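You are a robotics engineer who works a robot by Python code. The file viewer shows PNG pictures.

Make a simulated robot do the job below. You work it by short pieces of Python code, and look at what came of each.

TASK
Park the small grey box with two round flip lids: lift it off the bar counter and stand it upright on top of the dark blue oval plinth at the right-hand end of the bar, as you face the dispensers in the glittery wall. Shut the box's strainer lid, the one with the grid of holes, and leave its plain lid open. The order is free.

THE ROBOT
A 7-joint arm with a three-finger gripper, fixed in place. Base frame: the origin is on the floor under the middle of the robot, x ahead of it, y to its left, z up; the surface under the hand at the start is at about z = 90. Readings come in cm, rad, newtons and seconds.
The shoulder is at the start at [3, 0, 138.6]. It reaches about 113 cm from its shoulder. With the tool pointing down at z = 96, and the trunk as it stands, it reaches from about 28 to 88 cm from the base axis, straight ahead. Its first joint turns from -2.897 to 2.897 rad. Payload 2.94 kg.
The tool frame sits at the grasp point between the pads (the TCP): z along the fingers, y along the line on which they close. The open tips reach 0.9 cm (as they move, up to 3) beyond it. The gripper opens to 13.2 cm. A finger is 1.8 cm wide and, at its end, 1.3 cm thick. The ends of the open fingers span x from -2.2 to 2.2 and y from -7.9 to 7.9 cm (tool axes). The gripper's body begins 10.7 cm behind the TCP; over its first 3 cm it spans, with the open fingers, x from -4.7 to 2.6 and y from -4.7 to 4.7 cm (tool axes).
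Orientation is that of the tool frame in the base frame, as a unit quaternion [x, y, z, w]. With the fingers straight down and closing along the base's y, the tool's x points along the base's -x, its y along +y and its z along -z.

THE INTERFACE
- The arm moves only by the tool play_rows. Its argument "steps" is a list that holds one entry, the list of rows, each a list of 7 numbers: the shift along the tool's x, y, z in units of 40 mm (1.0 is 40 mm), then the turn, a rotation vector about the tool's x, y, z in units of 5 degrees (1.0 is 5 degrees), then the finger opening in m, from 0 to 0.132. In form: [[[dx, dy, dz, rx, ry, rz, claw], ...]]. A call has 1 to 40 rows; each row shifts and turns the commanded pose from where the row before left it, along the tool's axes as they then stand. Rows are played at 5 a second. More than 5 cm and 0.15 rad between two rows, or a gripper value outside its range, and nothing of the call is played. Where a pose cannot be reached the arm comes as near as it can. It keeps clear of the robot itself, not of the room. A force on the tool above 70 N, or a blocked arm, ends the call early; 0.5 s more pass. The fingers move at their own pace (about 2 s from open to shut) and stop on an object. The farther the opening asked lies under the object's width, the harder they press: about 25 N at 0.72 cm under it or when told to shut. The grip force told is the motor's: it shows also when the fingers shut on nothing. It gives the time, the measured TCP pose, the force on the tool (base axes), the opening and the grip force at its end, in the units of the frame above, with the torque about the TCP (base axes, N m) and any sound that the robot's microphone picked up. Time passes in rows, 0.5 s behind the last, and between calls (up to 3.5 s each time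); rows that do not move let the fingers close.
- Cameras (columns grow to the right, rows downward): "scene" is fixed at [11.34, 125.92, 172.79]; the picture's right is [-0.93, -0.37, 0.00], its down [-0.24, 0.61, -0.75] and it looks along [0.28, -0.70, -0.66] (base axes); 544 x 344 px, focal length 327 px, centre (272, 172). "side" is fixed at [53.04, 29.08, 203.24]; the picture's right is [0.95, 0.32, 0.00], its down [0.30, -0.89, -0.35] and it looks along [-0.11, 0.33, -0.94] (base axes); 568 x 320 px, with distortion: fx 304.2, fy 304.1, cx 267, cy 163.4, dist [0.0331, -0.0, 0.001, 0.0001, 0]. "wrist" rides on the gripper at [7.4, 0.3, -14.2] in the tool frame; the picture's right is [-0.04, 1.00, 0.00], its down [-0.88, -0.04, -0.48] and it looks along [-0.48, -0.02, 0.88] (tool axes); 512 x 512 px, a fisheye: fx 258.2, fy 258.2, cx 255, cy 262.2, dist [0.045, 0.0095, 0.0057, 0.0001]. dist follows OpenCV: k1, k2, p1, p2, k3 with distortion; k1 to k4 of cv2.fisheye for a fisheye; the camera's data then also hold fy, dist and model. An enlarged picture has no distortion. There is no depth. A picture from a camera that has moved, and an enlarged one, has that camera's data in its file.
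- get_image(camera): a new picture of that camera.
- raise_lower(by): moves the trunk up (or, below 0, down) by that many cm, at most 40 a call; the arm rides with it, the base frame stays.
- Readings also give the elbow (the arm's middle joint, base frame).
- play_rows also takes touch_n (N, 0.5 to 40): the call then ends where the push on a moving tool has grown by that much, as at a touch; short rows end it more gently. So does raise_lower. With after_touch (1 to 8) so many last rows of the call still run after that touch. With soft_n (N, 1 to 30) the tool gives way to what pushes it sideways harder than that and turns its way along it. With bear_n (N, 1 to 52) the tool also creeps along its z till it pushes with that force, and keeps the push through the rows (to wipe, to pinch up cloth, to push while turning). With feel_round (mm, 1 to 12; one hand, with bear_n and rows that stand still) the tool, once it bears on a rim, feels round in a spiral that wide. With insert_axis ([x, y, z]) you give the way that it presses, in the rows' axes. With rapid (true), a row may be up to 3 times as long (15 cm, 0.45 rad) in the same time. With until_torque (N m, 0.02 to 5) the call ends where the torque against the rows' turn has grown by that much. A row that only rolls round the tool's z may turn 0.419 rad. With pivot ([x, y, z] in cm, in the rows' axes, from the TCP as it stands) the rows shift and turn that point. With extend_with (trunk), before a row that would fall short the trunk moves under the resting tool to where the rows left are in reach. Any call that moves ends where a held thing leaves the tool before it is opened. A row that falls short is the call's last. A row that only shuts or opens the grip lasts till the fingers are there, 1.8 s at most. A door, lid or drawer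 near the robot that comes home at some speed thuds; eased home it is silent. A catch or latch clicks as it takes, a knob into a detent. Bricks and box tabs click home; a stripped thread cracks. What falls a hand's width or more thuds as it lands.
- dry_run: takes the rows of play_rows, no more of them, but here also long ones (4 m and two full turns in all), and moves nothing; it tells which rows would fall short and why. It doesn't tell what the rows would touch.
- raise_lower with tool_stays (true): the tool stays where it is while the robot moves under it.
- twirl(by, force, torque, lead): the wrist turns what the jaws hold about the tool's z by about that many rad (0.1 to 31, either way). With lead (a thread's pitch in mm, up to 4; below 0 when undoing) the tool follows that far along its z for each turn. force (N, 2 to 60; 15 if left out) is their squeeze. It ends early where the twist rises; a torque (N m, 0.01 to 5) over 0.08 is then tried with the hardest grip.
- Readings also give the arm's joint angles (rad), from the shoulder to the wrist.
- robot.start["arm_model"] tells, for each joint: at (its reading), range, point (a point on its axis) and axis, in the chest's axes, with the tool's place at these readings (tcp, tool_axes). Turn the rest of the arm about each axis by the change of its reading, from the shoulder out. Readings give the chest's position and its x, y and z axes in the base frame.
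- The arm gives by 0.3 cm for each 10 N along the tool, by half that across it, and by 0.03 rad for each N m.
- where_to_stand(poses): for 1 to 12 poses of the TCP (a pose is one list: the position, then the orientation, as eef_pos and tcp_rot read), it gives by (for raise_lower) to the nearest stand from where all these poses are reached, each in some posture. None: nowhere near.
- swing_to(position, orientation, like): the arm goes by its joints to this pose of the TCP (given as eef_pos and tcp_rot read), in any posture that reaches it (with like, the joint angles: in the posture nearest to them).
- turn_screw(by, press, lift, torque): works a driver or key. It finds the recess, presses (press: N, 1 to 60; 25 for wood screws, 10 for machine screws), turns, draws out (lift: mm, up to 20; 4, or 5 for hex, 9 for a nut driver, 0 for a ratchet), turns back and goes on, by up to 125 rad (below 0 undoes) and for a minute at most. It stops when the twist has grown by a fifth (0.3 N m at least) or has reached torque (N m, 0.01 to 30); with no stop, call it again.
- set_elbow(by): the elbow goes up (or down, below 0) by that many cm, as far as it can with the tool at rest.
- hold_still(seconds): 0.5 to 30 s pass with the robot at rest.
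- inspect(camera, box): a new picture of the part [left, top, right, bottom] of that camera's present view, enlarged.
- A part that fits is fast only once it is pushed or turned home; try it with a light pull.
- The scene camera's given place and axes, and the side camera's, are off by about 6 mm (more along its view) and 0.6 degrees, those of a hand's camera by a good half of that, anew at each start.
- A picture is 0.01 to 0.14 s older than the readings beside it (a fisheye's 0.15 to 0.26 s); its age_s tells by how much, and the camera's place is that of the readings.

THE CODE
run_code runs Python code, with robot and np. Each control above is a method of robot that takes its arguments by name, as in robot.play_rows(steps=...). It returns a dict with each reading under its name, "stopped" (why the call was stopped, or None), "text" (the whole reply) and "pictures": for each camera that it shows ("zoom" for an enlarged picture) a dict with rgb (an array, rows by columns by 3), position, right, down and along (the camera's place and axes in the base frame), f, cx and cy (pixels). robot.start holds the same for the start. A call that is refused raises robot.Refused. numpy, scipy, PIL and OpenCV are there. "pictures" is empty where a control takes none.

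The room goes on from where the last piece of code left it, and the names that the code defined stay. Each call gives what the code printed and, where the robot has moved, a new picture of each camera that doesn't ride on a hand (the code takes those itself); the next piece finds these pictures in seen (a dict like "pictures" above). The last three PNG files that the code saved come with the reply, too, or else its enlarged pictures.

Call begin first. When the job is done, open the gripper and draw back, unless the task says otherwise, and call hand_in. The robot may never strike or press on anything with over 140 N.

Request:
begin()

```text
The code runs in /workdir/runs/start0.
time_s: 0.0
eef_pos: [48.59, 31.22, 138.97]
tcp_rot: [0.0, 1.0, -0.001, -0.001]
contact_force: [-0.7, -0.1, -1.4]
torque: [-0.03, 0.01, -0.01]
gripper_width: 13.2
grasp_force: 0.1
joint angles: [-0.6, 0.059, 0.405, 1.527, 0.0, 1.147, 0.6]
elbow: [15.36, 8.53, 179.39]
trunk travel left (down, up): [-45.0, 9.0]
chest position: [0.41, 0.34, 138.44]
chest axes: [[1.0, -0.0002, -0.0035], [0.0002, 1.0, -0.0031], [0.0035, 0.0031, 1.0]]
at 0 s; pictures: scene, side
```

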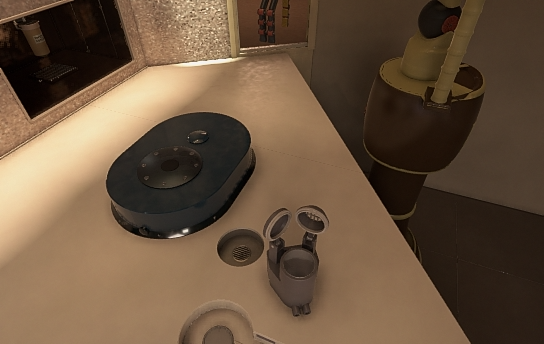

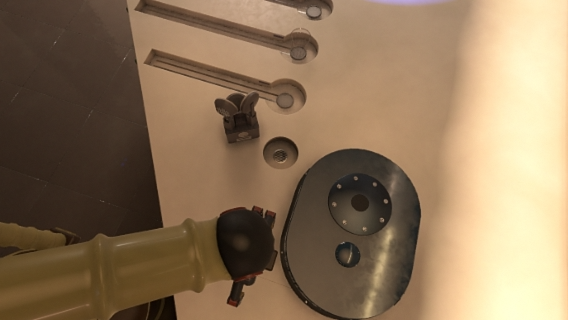

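```python
print(robot.start.keys())
print(robot.start['arm_model'])
from PIL import Image
def save(p,name,scale=1):
    im=Image.fromarray(p['rgb'])
    if scale!=1: im=im.resize((int(im.width*scale),int(im.height*scale)),Image.LANCZOS)
    im.save(name)
r=robot.inspect(camera='scene',box=[240,190,360,330]); z1=r['pictures']['zoom']; save(z1,'a.png')
print({k:v for k,v in z1.items() if k!='rgb'}, z1['rgb'].shape)
r=robot.inspect(camera='side',box=[195,75,285,160]); z2=r['pictures']['zoom']; save(z2,'b.png')
print({k:v for k,v in z2.items() if k!='rgb'}, z2['rgb'].shape)
r=robot.get_image(camera='wrist'); w=r['pictures']['wrist']; save(w,'c.png',2)
print({k:v for k,v in w.items() if k!='rgb'})
print(r['text'])
```

```text
dict_keys(['stopped', 'text', 'time_s', 'eef_pos', 'tcp_rot', 'contact_force', 'torque', 'gripper_width', 'grasp_force', 'joint angles', 'elbow', 'trunk travel left (down, up)', 'chest position', 'chest axes', 'pictures', 'arm_model'])
{'at': [-0.60022, 0.05952, 0.40561, 1.52664, 0.00017, 1.14686, 0.60022], 'range': [[-2.86234, 2.86234], [-1.46608, 2.05949], [-0.45379, 1.65806], [0.03491, 2.56563], [-2.86234, 2.86234], [-2.00713, 2.00713], [-3.00197, 3.00197]], 'point': [[2.57, -0.37, -17.68], [2.51, -0.43, 0.12], [3.53, 0.26, 22.44], [14.81, 7.96, 40.63], [26.16, 15.74, 39.09], [47.35, 30.24, 27.74], [47.39, 30.28, 20.74]], 'axis': [[0.0035, 0.0031, -1.0], [-0.5648, 0.8252, 0.0005], [-0.5648, 0.8252, 0.0005], [-0.5648, 0.8252, 0.0005], [0.7546, 0.5168, -0.4043], [-0.5647, 0.8253, 0.0008], [0.006, 0.005, -1.0]], 'slides': [False, False, False, False, False, False, False], 'tcp': [47.51, 30.38, 0.94], 'tool_axes': [[-1.0, 0.0002, -0.006], [0.0002, 1.0, 0.005], [0.006, 0.005, -1.0]]}
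{'position': array([ 11.34, 125.92, 172.79]), 'right': array([-0.9297, -0.3684,  0.    ]), 'down': array([-0.2436,  0.6148, -0.7501]), 'along': array([ 0.2763, -0.6974, -0.6613]), 'f': 803.5, 'cx': 203.2, 'cy': -44.2, 'age_s': 0.096} (344, 544, 3)
{'position': array([ 53.04,  29.08, 203.24]), 'right': array([0.9482, 0.3176, 0.    ]), 'down': array([ 0.2976, -0.8885, -0.3492]), 'along': array([-0.1109,  0.3311, -0.937 ]), 'f': 1143.6, 'cx': 385.1, 'cy': 331.7, 'age_s': 0.113} (319, 568, 3)
{'position': array([ 40.99,  31.6 , 152.96]), 'right': array([ 0.044 ,  0.999 , -0.0017]), 'down': array([ 0.8804, -0.0379,  0.4728]), 'along': array([ 0.4723, -0.0224, -0.8812]), 'f': 258.2, 'cx': 255.0, 'cy': 262.2, 'fy': 258.2, 'dist': array([0.045 , 0.0095, 0.0057, 0.0001]), 'model': 'fisheye', 'age_s': 0.174}
taken
at 0 s; pictures: a.png, b.png, c.png
```

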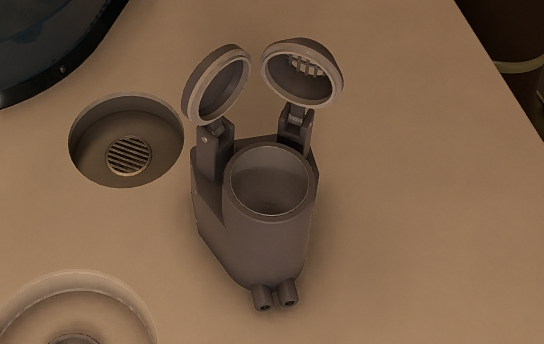

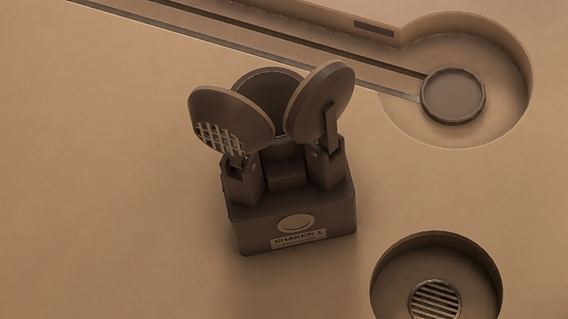

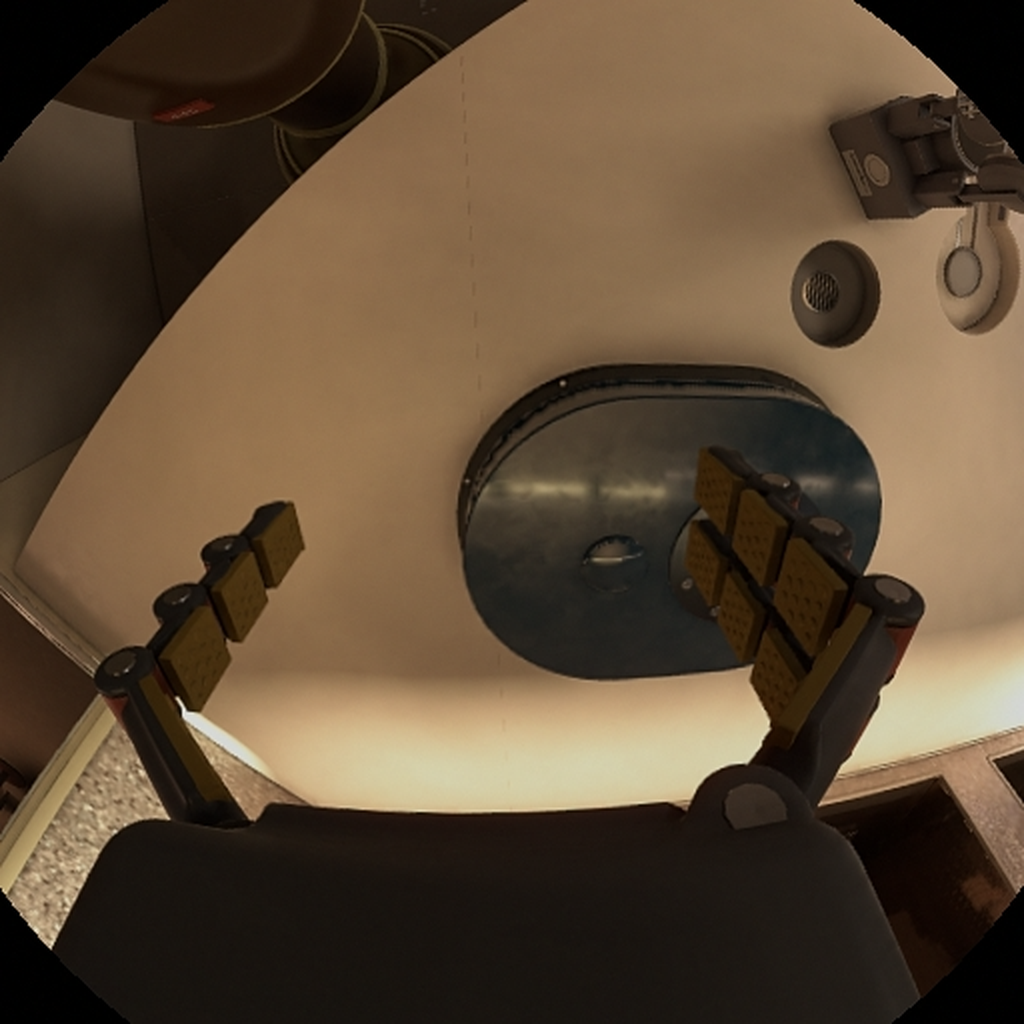

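```python
import cv2
from scipy.spatial.transform import Rotation as Rot
def ray(p,u,v):
    if p.get('model')=='fisheye':
        K=np.array([[p['f'],0,p['cx']],[0,p['fy'],p['cy']],[0,0,1]])
        x,y=cv2.fisheye.undistortPoints(np.array([[[u,v]]],float),K,np.array(p['dist'],float))[0,0]
    elif 'dist' in p:
        K=np.array([[p['f'],0,p['cx']],[0,p.get('fy',p['f']),p['cy']],[0,0,1]])
        x,y=cv2.undistortPoints(np.array([[[u,v]]],float),K,np.array(p['dist'],float))[0,0]
    else:
        x=(u-p['cx'])/p['f']; y=(v-p['cy'])/p['f']
    d=x*np.array(p['right'])+y*np.array(p['down'])+np.array(p['along'])
    return np.array(p['position'],float),d/np.linalg.norm(d)
def onz(p,u,v,z):
    o,d=ray(p,u,v); return o+d*(z-o[2])/d[2]
def tri(*obs):
    A=np.zeros((3,3));b=np.zeros(3);R=[]
    for p,u,v in obs:
        o,d=ray(p,u,v);M=np.eye(3)-np.outer(d,d);A+=M;b+=M@o;R.append((o,M))
    x=np.linalg.solve(A,b)
    return x.round(2),[round(float(np.linalg.norm(M@(x-o))),2) for o,M in R]
def proj(p,X):
    X=np.atleast_2d(np.array(X,float))-np.array(p['position'])
    c=np.stack([X@np.array(p['right']),X@np.array(p['down']),X@np.array(p['along'])],1)
    K=np.array([[p['f'],0,p['cx']],[0,p.get('fy',p['f']),p['cy']],[0,0,1]])
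    if p.get('model')=='fisheye':
        return cv2.fisheye.projectPoints(c[None],np.zeros(3),np.zeros(3),K,np.array(p['dist'],float))[0][0]
    return cv2.projectPoints(c,np.zeros(3),np.zeros(3),K,np.array(p.get('dist',[0,0,0,0,0]),float))[0][:,0]
S0=robot.start['pictures']; sc0=S0['scene']; sd0=S0['side']
print('drain',tri((z1,129,155),(z2,436,301)))
print('plinth small',tri((sc0,198,136),(sd0,347,254),(w,307,281)))
print('plinth big',tri((sc0,170,166),(sd0,359,204)))
print('strainer', tri((z1,305,66),(z2,220,137)))
print('mouth', [onz(z1,269,180,z) for z in (95,100,102,105)])
r=robot.inspect(camera='scene',box=[255,200,345,320]); z3=r['pictures']['zoom']; save(z3,'a.png',2)
r=robot.inspect(camera='side',box=[195,88,285,148]); z4=r['pictures']['zoom']; save(z4,'b.png',2)
r=robot.inspect(camera='scene',box=[90,100,280,250]); z5=r['pictures']['zoom']; save(z5,'c.png',2)
```

```text
drain (array([42.62, 74.76, 87.42]), [0.93, 0.93])
plinth small (array([ 74.31,  42.94, 102.06]), [0.38, 1.01, 0.68])
plinth big (array([ 74.71,  60.7 , 101.57]), [0.53, 0.53])
strainer (array([ 21.67,  74.09, 112.48]), [0.51, 0.51])
mouth [array([23.15179984, 76.23824212, 95.        ]), array([ 22.39258915,  79.4315676 , 100.        ]), array([ 22.08890488,  80.7088978 , 102.        ]), array([ 21.63337847,  82.62489309, 105.        ])]
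at 0 s; pictures: a.png, b.png, c.png
```

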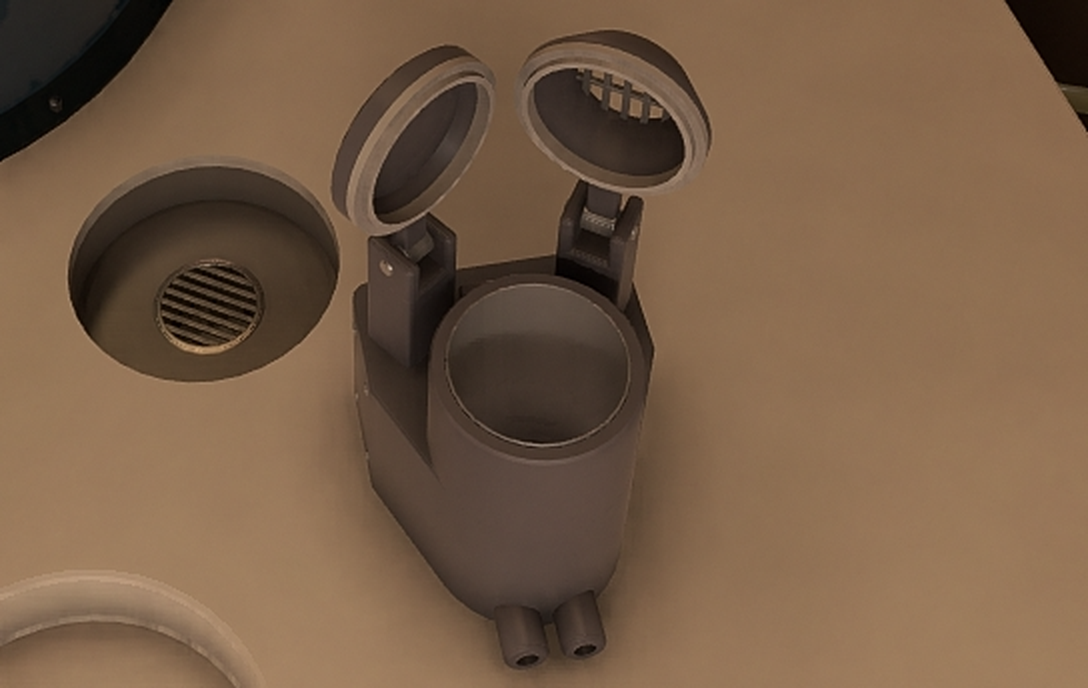

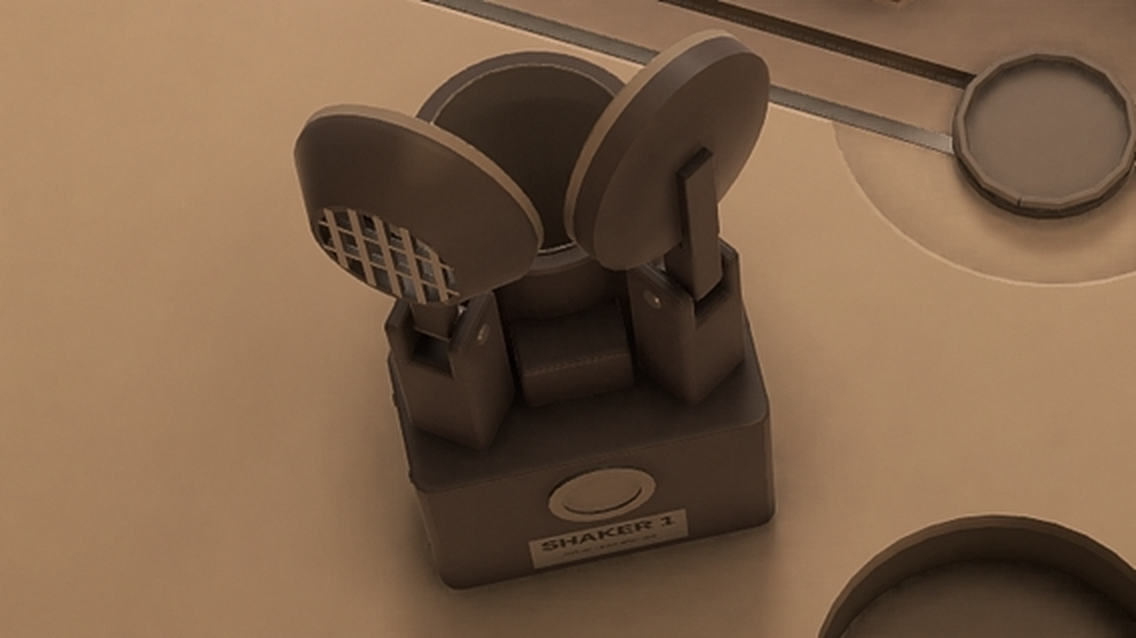

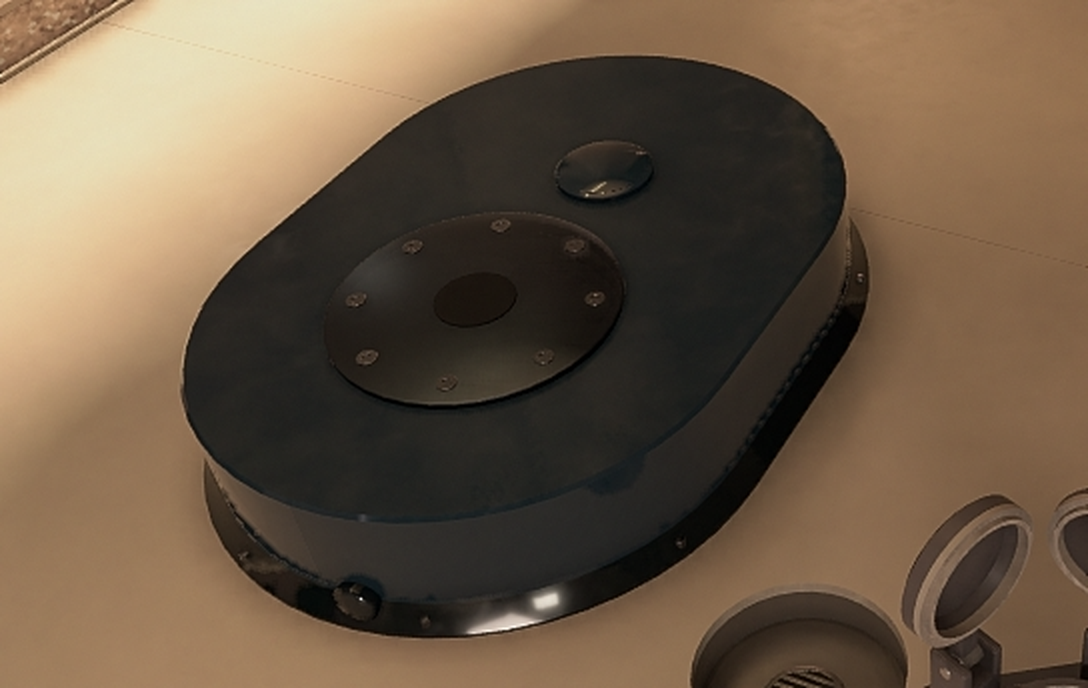

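```python
h=lambda p,u,v:(p,u/2-0.25,v/2-0.25)
print('top back corner (+x)',tri(h(z3,356,290),h(z4,768,415)))
print('top back corner (-x)',tri(h(z3,640,280),h(z4,420,490)))
print('plain lid top',tri(h(z3,470,50),h(z4,730,35)))
print('mouth centre',tri(h(z3,538,362),h(z4,540,155)))
for uv in [(452,587),(773,520)]: print('bottom',onz(*h(z4,*uv),90))
for uv in [(372,485),(525,660),(585,650)]: print('bottom',onz(*h(z3,*uv),90))
for uv in [(620,55),(845,180),(790,300),(690,420),(550,490),(365,520),(183,390),(260,240),(400,130),(475,300),(604,170),(325,325),(625,290)]:
    print(uv,onz(*h(z5,*uv),100).round(1))
print(onz(*h(z3,204,268),90),onz(sd0,280,152,90), onz(w,418,147,90))
```

```text
top back corner (+x) (array([32.33, 78.61, 99.2 ]), [0.79, 0.79])
top back corner (-x) (array([20.7 , 72.41, 97.8 ]), [1.21, 1.21])
plain lid top (array([ 28.86,  80.37, 119.  ]), [2.83, 2.83])
mouth centre (array([ 22.44,  82.93, 105.  ]), [0.89, 0.89])
bottom [22.22287293 72.53159207 90.        ]
bottom [32.9457177  79.10478032 90.        ]
bottom [29.20372768 82.38059438 90.        ]
bottom [19.68835689 87.74793278 90.        ]
bottom [17.33166643 86.32689526 90.        ]
(620, 55) [ 83.9  24.3 100. ]
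(845, 180) [ 56.3  34.6 100. ]
(790, 300) [ 53.8  50.2 100. ]
(690, 420) [ 54.5  64.2 100. ]
(550, 490) [ 59.9  73.3 100. ]
(365, 520) [ 69.5  79.9 100. ]
(183, 390) [ 89.1  74.7 100. ]
(260, 240) [ 95.8  59.  100. ]
(400, 130) [ 95.1  42.1 100. ]
(475, 300) [ 75.8  58.9 100. ]
(604, 170) [ 75.6  40.7 100. ]
(325, 325) [ 84.4  65.4 100. ]
(625, 290) [ 65.9  53.7 100. ]
[42.15441417 74.04696321 90.        ] [43.04626636 75.40774139 90.        ] [42.73795679 73.64759351 90.        ]
at 0 s; pictures: none, as the robot has not moved
```

```python
state={'r':robot.start,'claw':0.132}
def upd(r):
    if 'eef_pos' in r: state['r']=r
    return r
def cur():
    r=state['r']; return np.array(r['eef_pos'],float),Rot.from_quat(r['tcp_rot'])
R0=Rot.from_quat([0,1,0,0])
def down(yaw): return Rot.from_euler('z',yaw,degrees=True)*R0
def mkrows(way,claw=None,step=3.0,astep=0.12,start=None):
    p,R=start if start else cur(); rows=[]
    c=state['claw'] if claw is None else claw
    for P,Q in way:
        P=np.array(P,float); Q=R if Q is None else Q
        rv=(R.inv()*Q).as_rotvec()
        n=max(1,int(np.ceil(max(np.linalg.norm(P-p)/step,np.linalg.norm(rv)/astep))))
        d=(P-p)/n
        for i in range(n):
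            rows.append([*(R.inv().apply(d)/4.0),*(np.degrees(rv/n)/5.0),c])
            R=R*Rot.from_rotvec(rv/n)
        p=P
    return [[float(x) for x in r] for r in rows]
def show(r):
    print({k:r.get(k) for k in ['stopped','eef_pos','tcp_rot','contact_force','torque','gripper_width','grasp_force','joint angles','elbow']})
def go(way,claw=None,step=3.0,astep=0.12,verbose=True,**kw):
    rows=mkrows(way,claw,step,astep)
    if claw is not None: state['claw']=claw
    for i in range(0,len(rows),40):
        r=upd(robot.play_rows(steps=[rows[i:i+40]],**kw))
        if r['stopped']: break
    if verbose: print(r['text'])
    return r
def dry(way,**k):
    rows=mkrows(way,step=1000,astep=10)
    r=robot.dry_run(steps=[rows]); print(r['text']); return r
def wrist(): return robot.get_image(camera='wrist')['pictures']['wrist']
dry([((30,66,137),down(40))])
print(robot.where_to_stand(poses=[[22,83,101,*down(-58.5).as_quat()],[22,83,125,*down(-58.5).as_quat()],[62,45,112,*down(-90).as_quat()]])['text'])
```

```text
every row is in reach
by: None
at 0 s; pictures: scene, side
```

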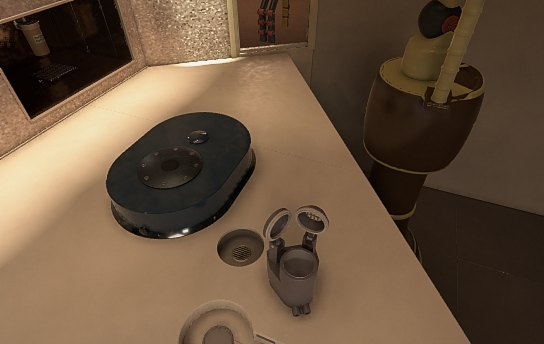

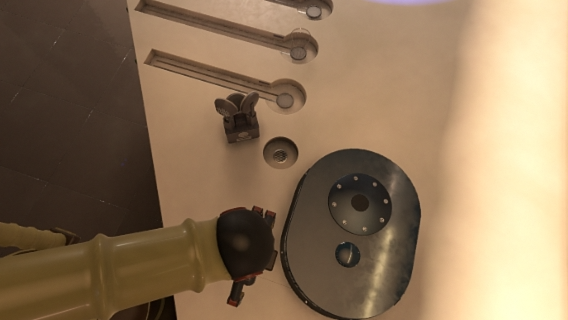

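```python
for P,y in [((22,83,101),-58.5),((22,83,101),73),((22,83,115),-58.5),((22,83,125),-58.5),((62,45,112),-90),((62,45,112),0),((75,35,112),0)]:
    print(P,y,robot.where_to_stand(poses=[[*P,*down(y).as_quat()]])['text'].split('\n')[0])
r=go([((30,64,137),down(60))])
w1=wrist(); save(w1,'a.png',2)
```

```text
(22, 83, 101) -58.5 by: None
(22, 83, 101) 73 by: None
(22, 83, 115) -58.5 by: None
(22, 83, 125) -58.5 by: None
(62, 45, 112) -90 by: 0.0
(62, 45, 112) 0 by: 0.0
(75, 35, 112) 0 by: 0.0
time_s: 3.2
eef_pos: [29.79, 63.87, 136.84]
tcp_rot: [-0.498, 0.867, 0.002, 0.0]
contact_force: [0.3, 0.3, -0.6]
torque: [0.03, 0.03, 0.02]
gripper_width: 13.2
grasp_force: 0.2
joint angles: [-1.173, 0.438, 0.3, 1.136, 0.003, 1.26, 0.129]
elbow: [13.79, 25.48, 172.58]
joints allow a turn about the tool's z of: [2.793, -3.142]
trunk travel left (down, up): [-45.0, 9.0]
chest position: [0.36, 0.81, 138.52]
chest axes: [[1.0, 0.0, -0.0025], [0.0, 1.0, -0.0055], [0.0025, 0.0055, 1.0]]
at 3 s; pictures: scene, side, a.png
```

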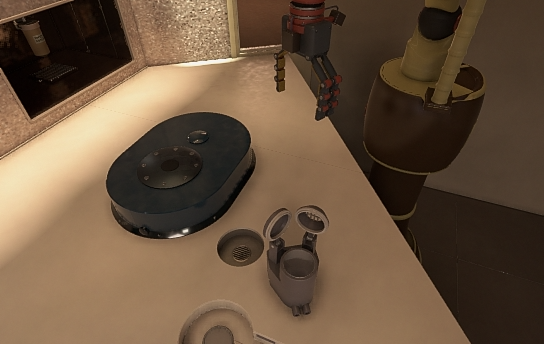

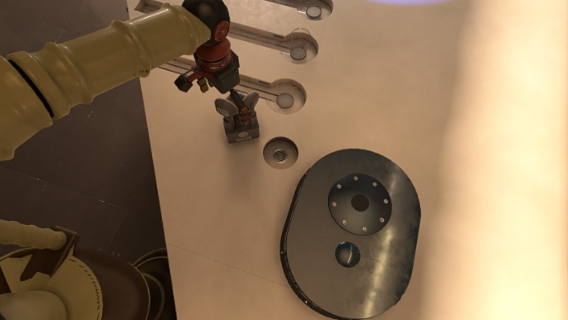

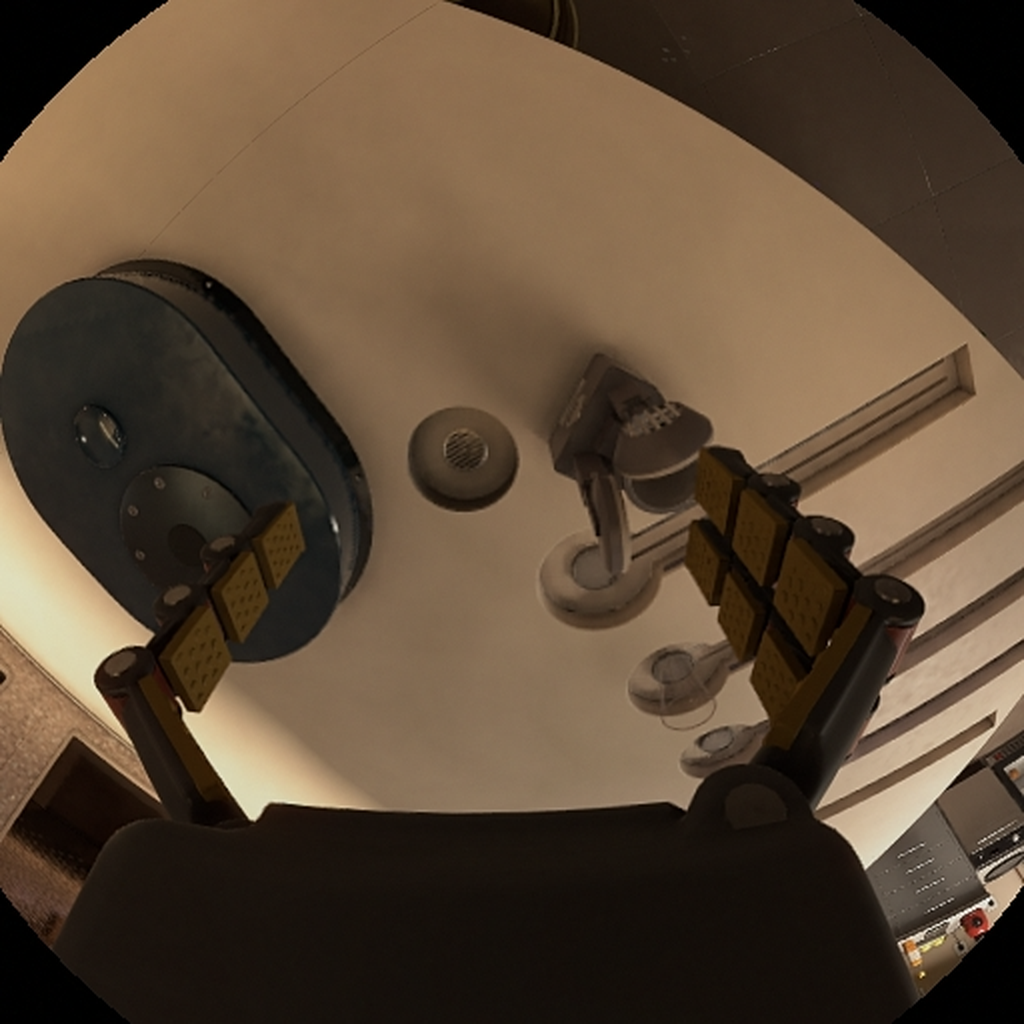

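```python
def zoomat(X,half=60,cam='wrist',ref=None):
    p=ref or robot.get_image(camera=cam)['pictures'][cam]
    u,v=proj(p,X)[0]
    H,W=p['rgb'].shape[:2]
    box=[max(0,u-half),max(0,v-half),min(W,u+half),min(H,v+half)]
    return robot.inspect(camera=cam,box=[int(round(b)) for b in box])['pictures']['zoom']
def bright(p,name,scale=2,g=0.7):
    a=(255*(p['rgb']/255.0)**g).astype(np.uint8)
    a=np.clip((a.astype(float)-a.min())*255/max(1,(np.percentile(a,99.5)-a.min())),0,255).astype(np.uint8)
    im=Image.fromarray(a); im=im.resize((int(im.width*scale),int(im.height*scale)),Image.LANCZOS); im.save(name)
B=(24,79,103)
r=go([((36,62,132),down(110))],verbose=False); show(r)
A1=zoomat(B,65); bright(A1,'a.png')
r=go([((16,72,133),down(40))],verbose=False); show(r)
A2=zoomat(B,70); bright(A2,'b.png')
r=go([((18,62,130),down(85))],verbose=False); show(r)
A3=zoomat(B,65); bright(A3,'c.png')
print({k:v for k,v in A3.items() if k!='rgb'})
```

```text
{'stopped': None, 'eef_pos': [36.03, 61.93, 132.39], 'tcp_rot': [0.819, -0.574, 0.001, 0.0], 'contact_force': [0.4, 0.8, 0.1], 'torque': [0.04, 0.0, -0.04], 'gripper_width': 13.2, 'grasp_force': 0.1, 'joint angles': [-1.082, 0.476, 0.33, 1.141, -0.003, 1.189, -0.838], 'elbow': [16.82, 25.44, 171.26]}
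{'stopped': None, 'eef_pos': [15.81, 71.91, 132.78], 'tcp_rot': [-0.345, 0.939, -0.002, 0.0], 'contact_force': [-0.6, -0.4, 0.9], 'torque': [0.01, 0.01, -0.03], 'gripper_width': 13.2, 'grasp_force': 0.0, 'joint angles': [-1.396, 0.569, 0.284, 1.035, -0.005, 1.251, 0.693], 'elbow': [8.43, 31.24, 168.84]}
{'stopped': None, 'eef_pos': [18.08, 62.1, 130.07], 'tcp_rot': [-0.675, 0.738, 0.001, 0.001], 'contact_force': [-0.1, 0.4, 0.2], 'torque': [-0.04, 0.0, 0.04], 'gripper_width': 13.2, 'grasp_force': 0.0, 'joint angles': [-1.333, 0.309, 0.422, 1.347, 0.0, 1.052, -0.148], 'elbow': [8.97, 24.03, 173.8]}
{'position': array([ 17.04,  54.82, 144.16]), 'right': array([-9.911e-01,  1.328e-01,  5.000e-04]), 'down': array([0.1168, 0.8695, 0.48  ]), 'along': array([ 0.0633,  0.4758, -0.8773]), 'f': 964.5, 'cx': 337.0, 'cy': 211.7, 'age_s': 0.164}
at 11 s; pictures: scene, side, a.png, b.png, c.png
```

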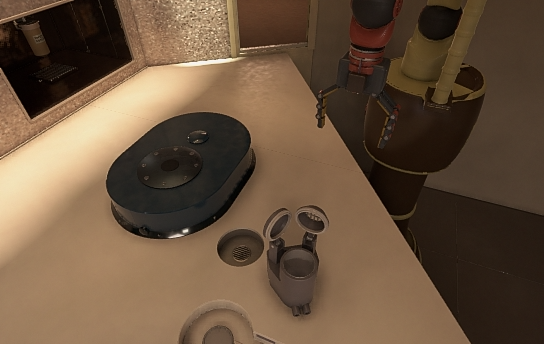

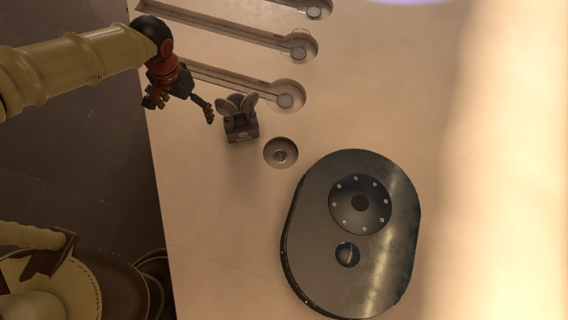

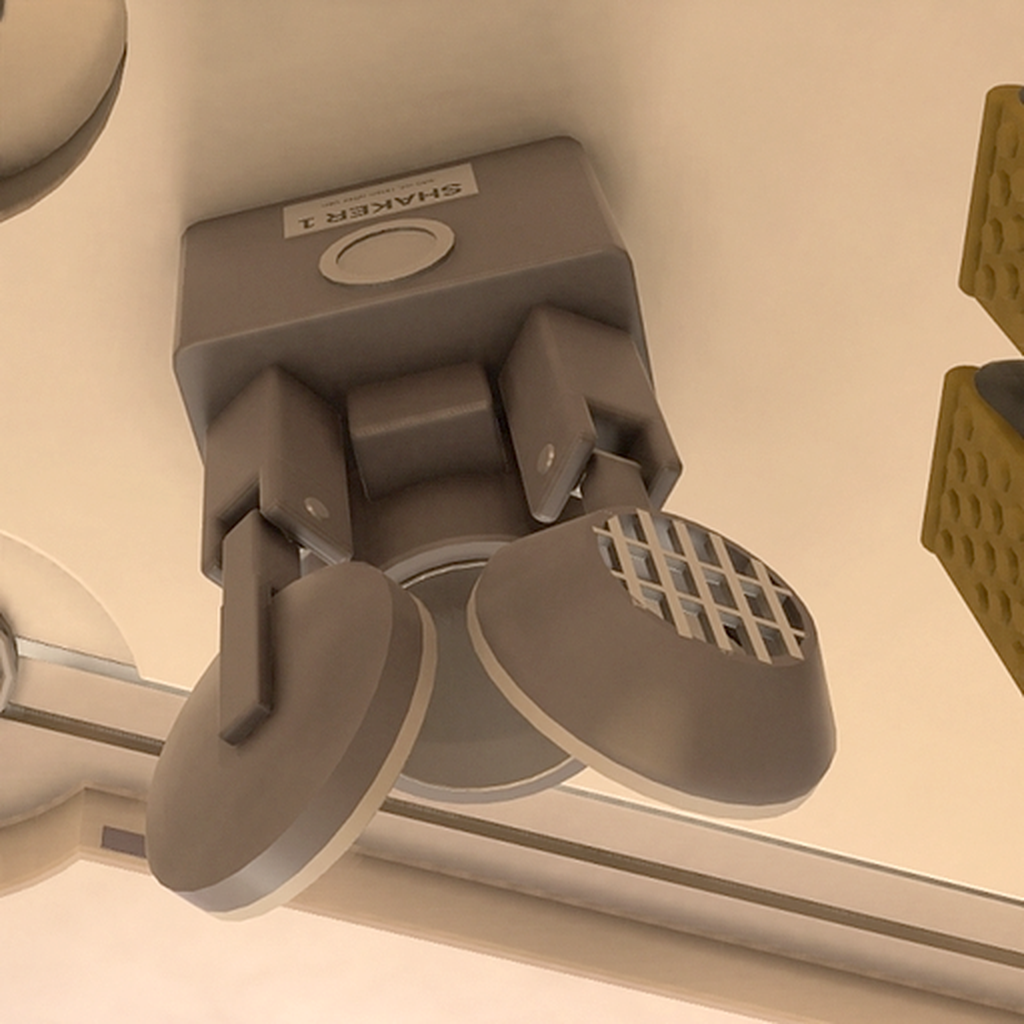

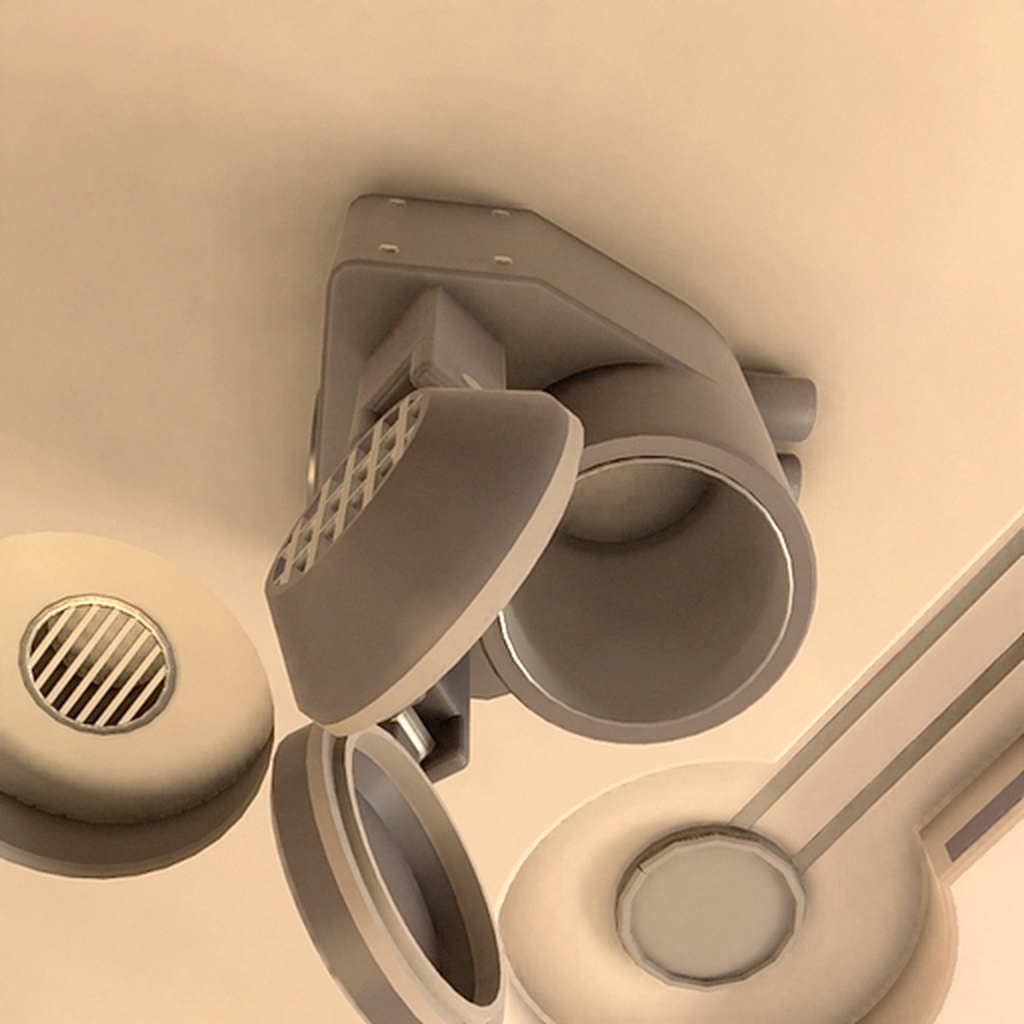

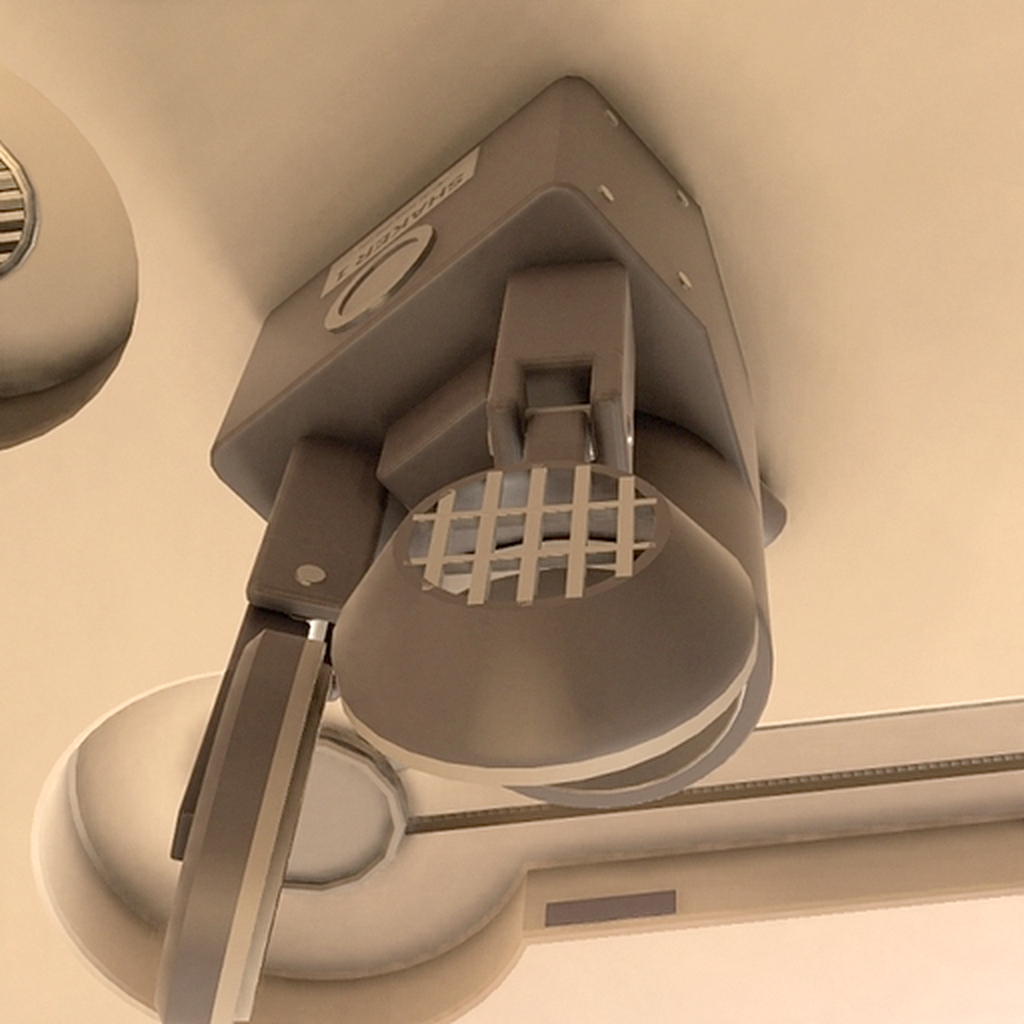

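```python
print('top corner -x',tri(h(A1,622,252),h(A2,337,268),h(A3,553,188)))
print('bot corner -x',tri(h(A1,572,138),h(A2,358,198),h(A3,570,77)))
print('top corner +x',tri(h(A1,178,352),h(A3,215,458)))
print('bot corner +x',tri(h(A1,187,229),h(A3,268,315)))
print('screw1',tri(h(A2,388,248),h(A3,605,192)))
print('screw2',tri(h(A2,503,260),h(A3,685,280)))
print('screw3',tri(h(A2,396,202),h(A3,612,117)))
print('screw4',tri(h(A2,500,213),h(A3,682,198)))
print('side knee top',tri(h(A2,541,281),h(A3,704,326)))
print('plain pin',tri(h(A1,316,508),h(A3,311,574)))
print('str pin inner',tri(h(A1,547,458),h(A3,491,440)))
print('str pin outer',tri(h(A2,470,381),h(A3,630,447)))
print('button',tri(h(A1,387,251),h(A3,380,279)))
print('str post base back inner',tri(h(A1,540,305),h(A3,510,272)))
print('str post base back outer',tri(h(A1,630,335),h(A3,624,264),h(A2,438,288)))
print('grid centre',tri(h(A1,700,587),h(A3,532,533),h(A2,348,488)))
print('drain',tri(h(A2,97,663),h(w1,466,450)))
r=go([((38,58,122),down(115))],verbose=False); show(r)
A4=zoomat((27.5,75.5,93),25); 
Image.fromarray(A4['rgb']).rotate(180).resize((1024,1024),Image.LANCZOS).save('a.png')
A5=zoomat(B,80); bright(A5,'b.png')
```

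```text
top corner -x (array([22.27, 71.93, 99.71]), [0.44, 0.49, 0.07])
bot corner -x (array([22.3 , 71.98, 91.06]), [0.48, 0.53, 0.05])
top corner +x (array([32.87, 79.18, 98.59]), [0.23, 0.23])
bot corner +x (array([32.92, 78.98, 90.18]), [0.33, 0.33])
screw1 (array([21.  , 72.38, 99.16]), [0.14, 0.14])
screw2 (array([19.33, 75.  , 99.23]), [0.14, 0.14])
screw3 (array([20.96, 72.31, 93.89]), [0.14, 0.14])
screw4 (array([19.36, 74.94, 93.79]), [0.16, 0.16])
side knee top (array([19.  , 76.03, 99.93]), [0.12, 0.12])
plain pin (array([ 29.03,  78.99, 105.37]), [0.2, 0.2])
str pin inner (array([ 24.05,  75.78, 105.6 ]), [0.16, 0.16])
str pin outer (array([ 20.44,  74.81, 107.83]), [0.28, 0.28])
button (array([27.81, 75.4 , 96.4 ]), [0.17, 0.17])
str post base back inner (array([23.85, 74.47, 99.26]), [0.2, 0.2])
str post base back outer (array([20.98, 74.36, 99.39]), [0.4, 0.06, 0.38])
grid centre (array([ 22.28,  73.54, 113.25]), [0.48, 0.03, 0.47])
drain (array([43.16, 74.32, 86.82]), [0.12, 0.12])
{'stopped': None, 'eef_pos': [37.94, 57.83, 122.19], 'tcp_rot': [0.845, -0.535, 0.002, 0.002], 'contact_force': [-0.4, -0.3, 0.3], 'torque': [-0.01, -0.02, 0.0], 'gripper_width': 13.2, 'grasp_force': 0.0, 'joint angles': [-1.028, 0.463, 0.443, 1.258, -0.005, 0.972, -0.981], 'elbow': [18.65, 26.0, 169.06]}
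at 13 s; pictures: scene, side, a.png, b.png
```

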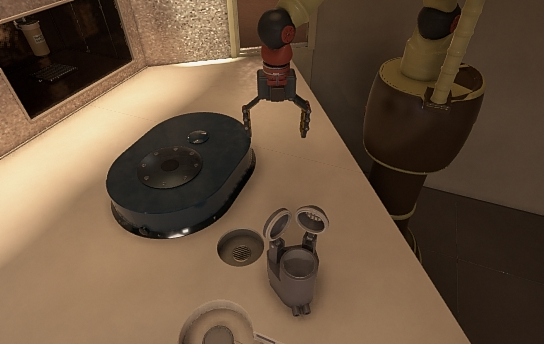

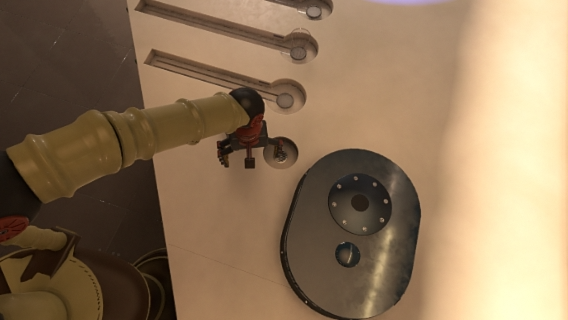

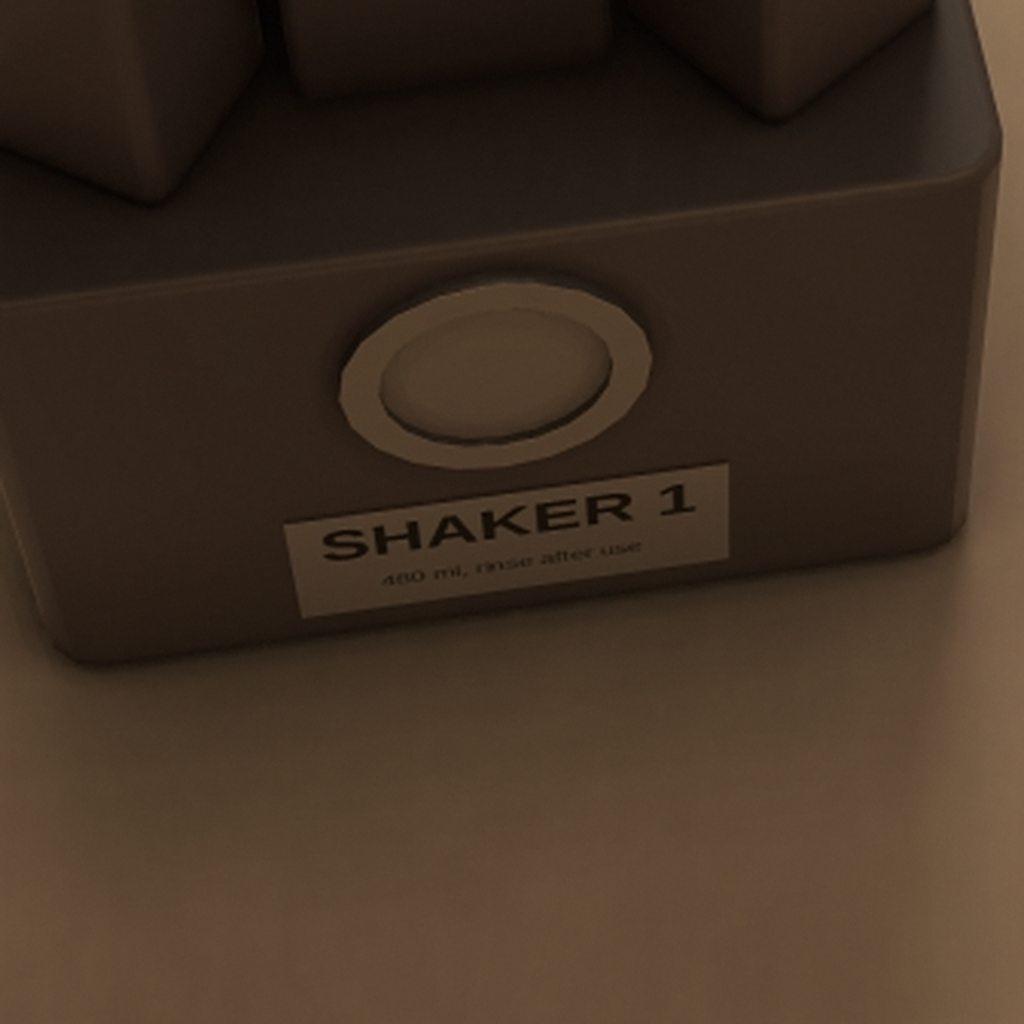

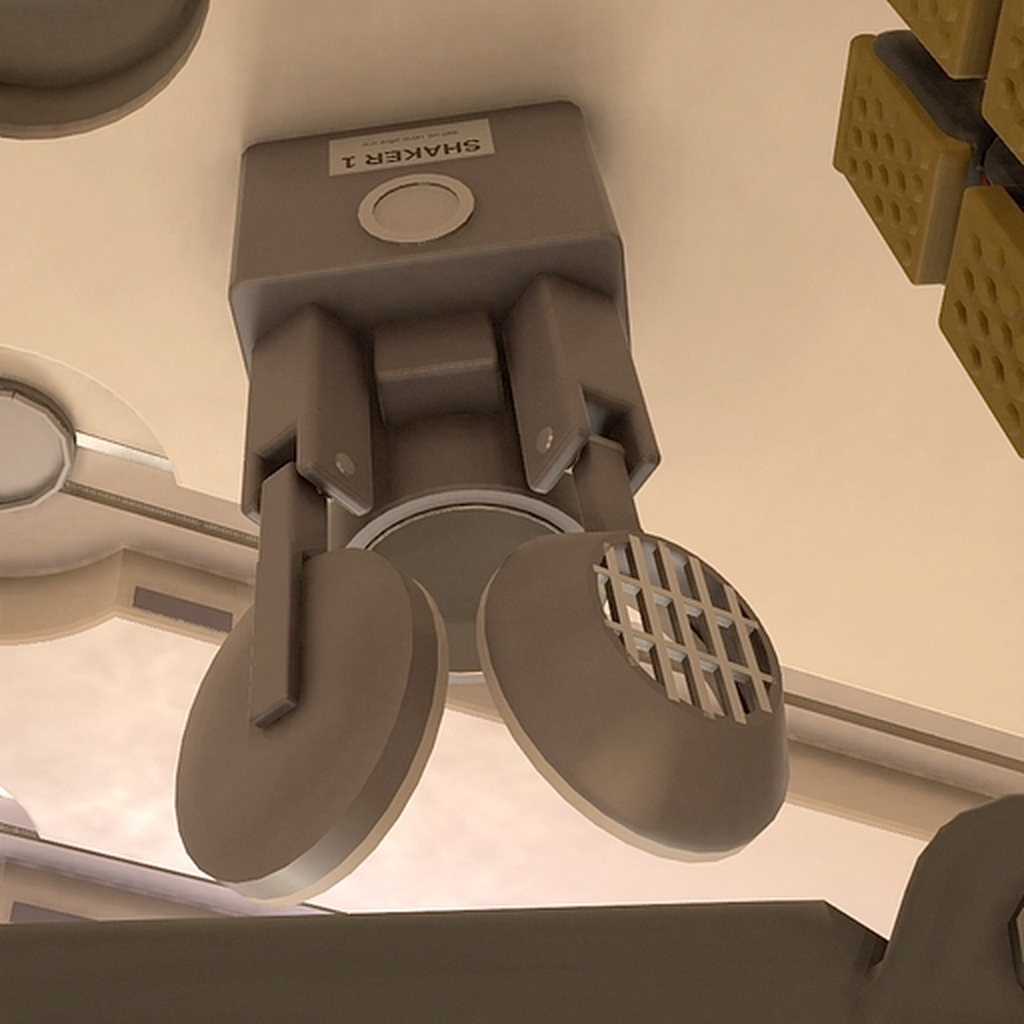

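```python
def tilt(R,az,deg):
    # lean so that the fingers point toward azimuth az by deg
    a=np.radians(az); ax=np.array([np.sin(a),-np.cos(a),0])
    return Rot.from_rotvec(ax*np.radians(deg))*R
print(tilt(down(0),0,30).apply([0,0,1]))
way=[((25,62,134),down(60)),((8,76,127),tilt(down(0),45,15))]
dry(way)
way2=[((30,80,133),tilt(down(-60),70,15))]
r=go(way,verbose=False); show(r)
A6=zoomat(B,80); bright(A6,'a.png')
dry([((12,76,135),None)]+way2)
```

```text
[ 0.5        0.        -0.8660254]
would fall short: row 2 (row 2: the arm would meet the robot's body; short by 7.7 cm and 0.349 rad; no clear posture reaches the last pose from here; it does with the tool turned by [0.0, 0.506, 0.105] rad about the base axes; with extend_with the robot looks for a place from which the rows are in reach)
{'stopped': None, 'eef_pos': [13.68, 71.54, 129.31], 'tcp_rot': [-0.174, 0.981, 0.064, 0.063], 'contact_force': [-0.5, 0.2, -0.6], 'torque': [-0.05, 0.01, 0.01], 'gripper_width': 13.2, 'grasp_force': 0.1, 'joint angles': [-1.454, 0.421, 0.403, 1.216, -0.105, 0.939, 1.157], 'elbow': [6.28, 28.08, 171.21]}
would fall short: row 1, 2 (row 1: the arm would meet the robot's body; short by 6.1 cm and 0.0 rad; another posture of the arm reaches the last pose; with extend_with the robot looks for a place from which the rows are in reach)
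at 18 s; pictures: scene, side, a.png
```

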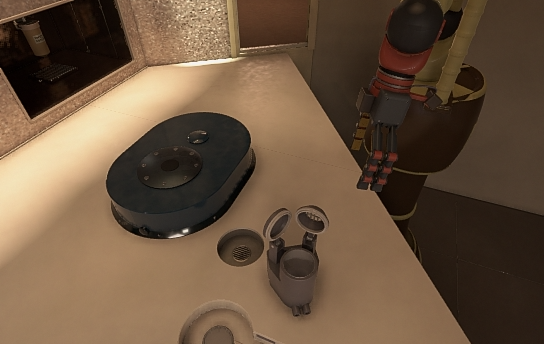

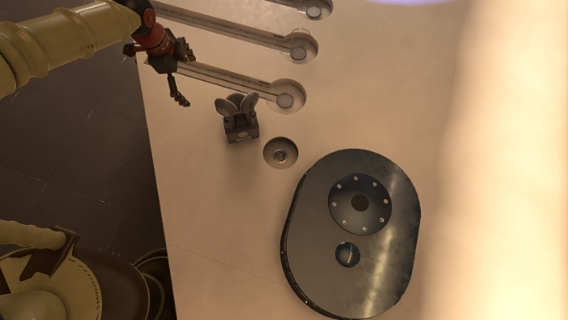

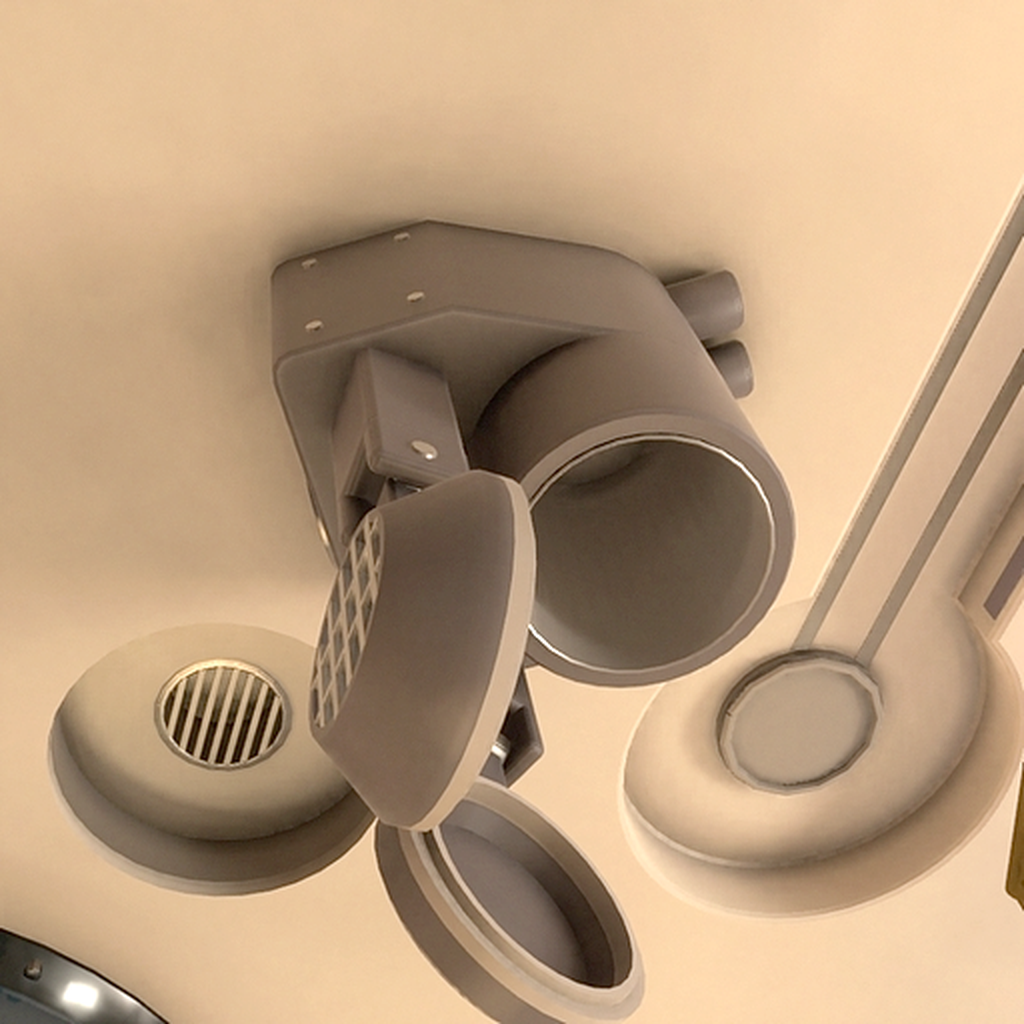

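```python
way=[((24,68,134),down(10)),((36,70,132),tilt(down(-50),60,5))]
d=dry(way)
if 'every row' in d['text']:
    r=go(way,verbose=False); show(r)
    w7=wrist(); save(w7,'b.png',2)
way=[((22,80,134),tilt(down(-58),70,15))]
d=dry(way)
if 'every row' in d['text']:
    r=go(way,verbose=False); show(r)
    A8=zoomat(B,80); bright(A8,'a.png')
```

```text
every row is in reach
{'stopped': None, 'eef_pos': [36.12, 69.89, 132.12], 'tcp_rot': [0.422, 0.905, 0.046, 0.003], 'contact_force': [-0.3, -0.3, 0.3], 'torque': [0.01, -0.04, 0.01], 'gripper_width': 13.2, 'grasp_force': 0.1, 'joint angles': [-1.131, 0.621, 0.274, 0.972, -0.005, 1.175, 2.005], 'elbow': [16.89, 29.84, 167.77]}
every row is in reach
{'stopped': None, 'eef_pos': [21.91, 79.97, 133.91], 'tcp_rot': [0.482, 0.867, 0.127, -0.018], 'contact_force': [1.0, 0.7, 0.2], 'torque': [-0.02, 0.0, 0.0], 'gripper_width': 13.2, 'grasp_force': 0.1, 'joint angles': [-1.351, 0.635, 0.269, 0.93, -0.044, 1.045, 2.382], 'elbow': [10.19, 32.63, 167.25]}
at 23 s; pictures: scene, side, b.png, a.png
```

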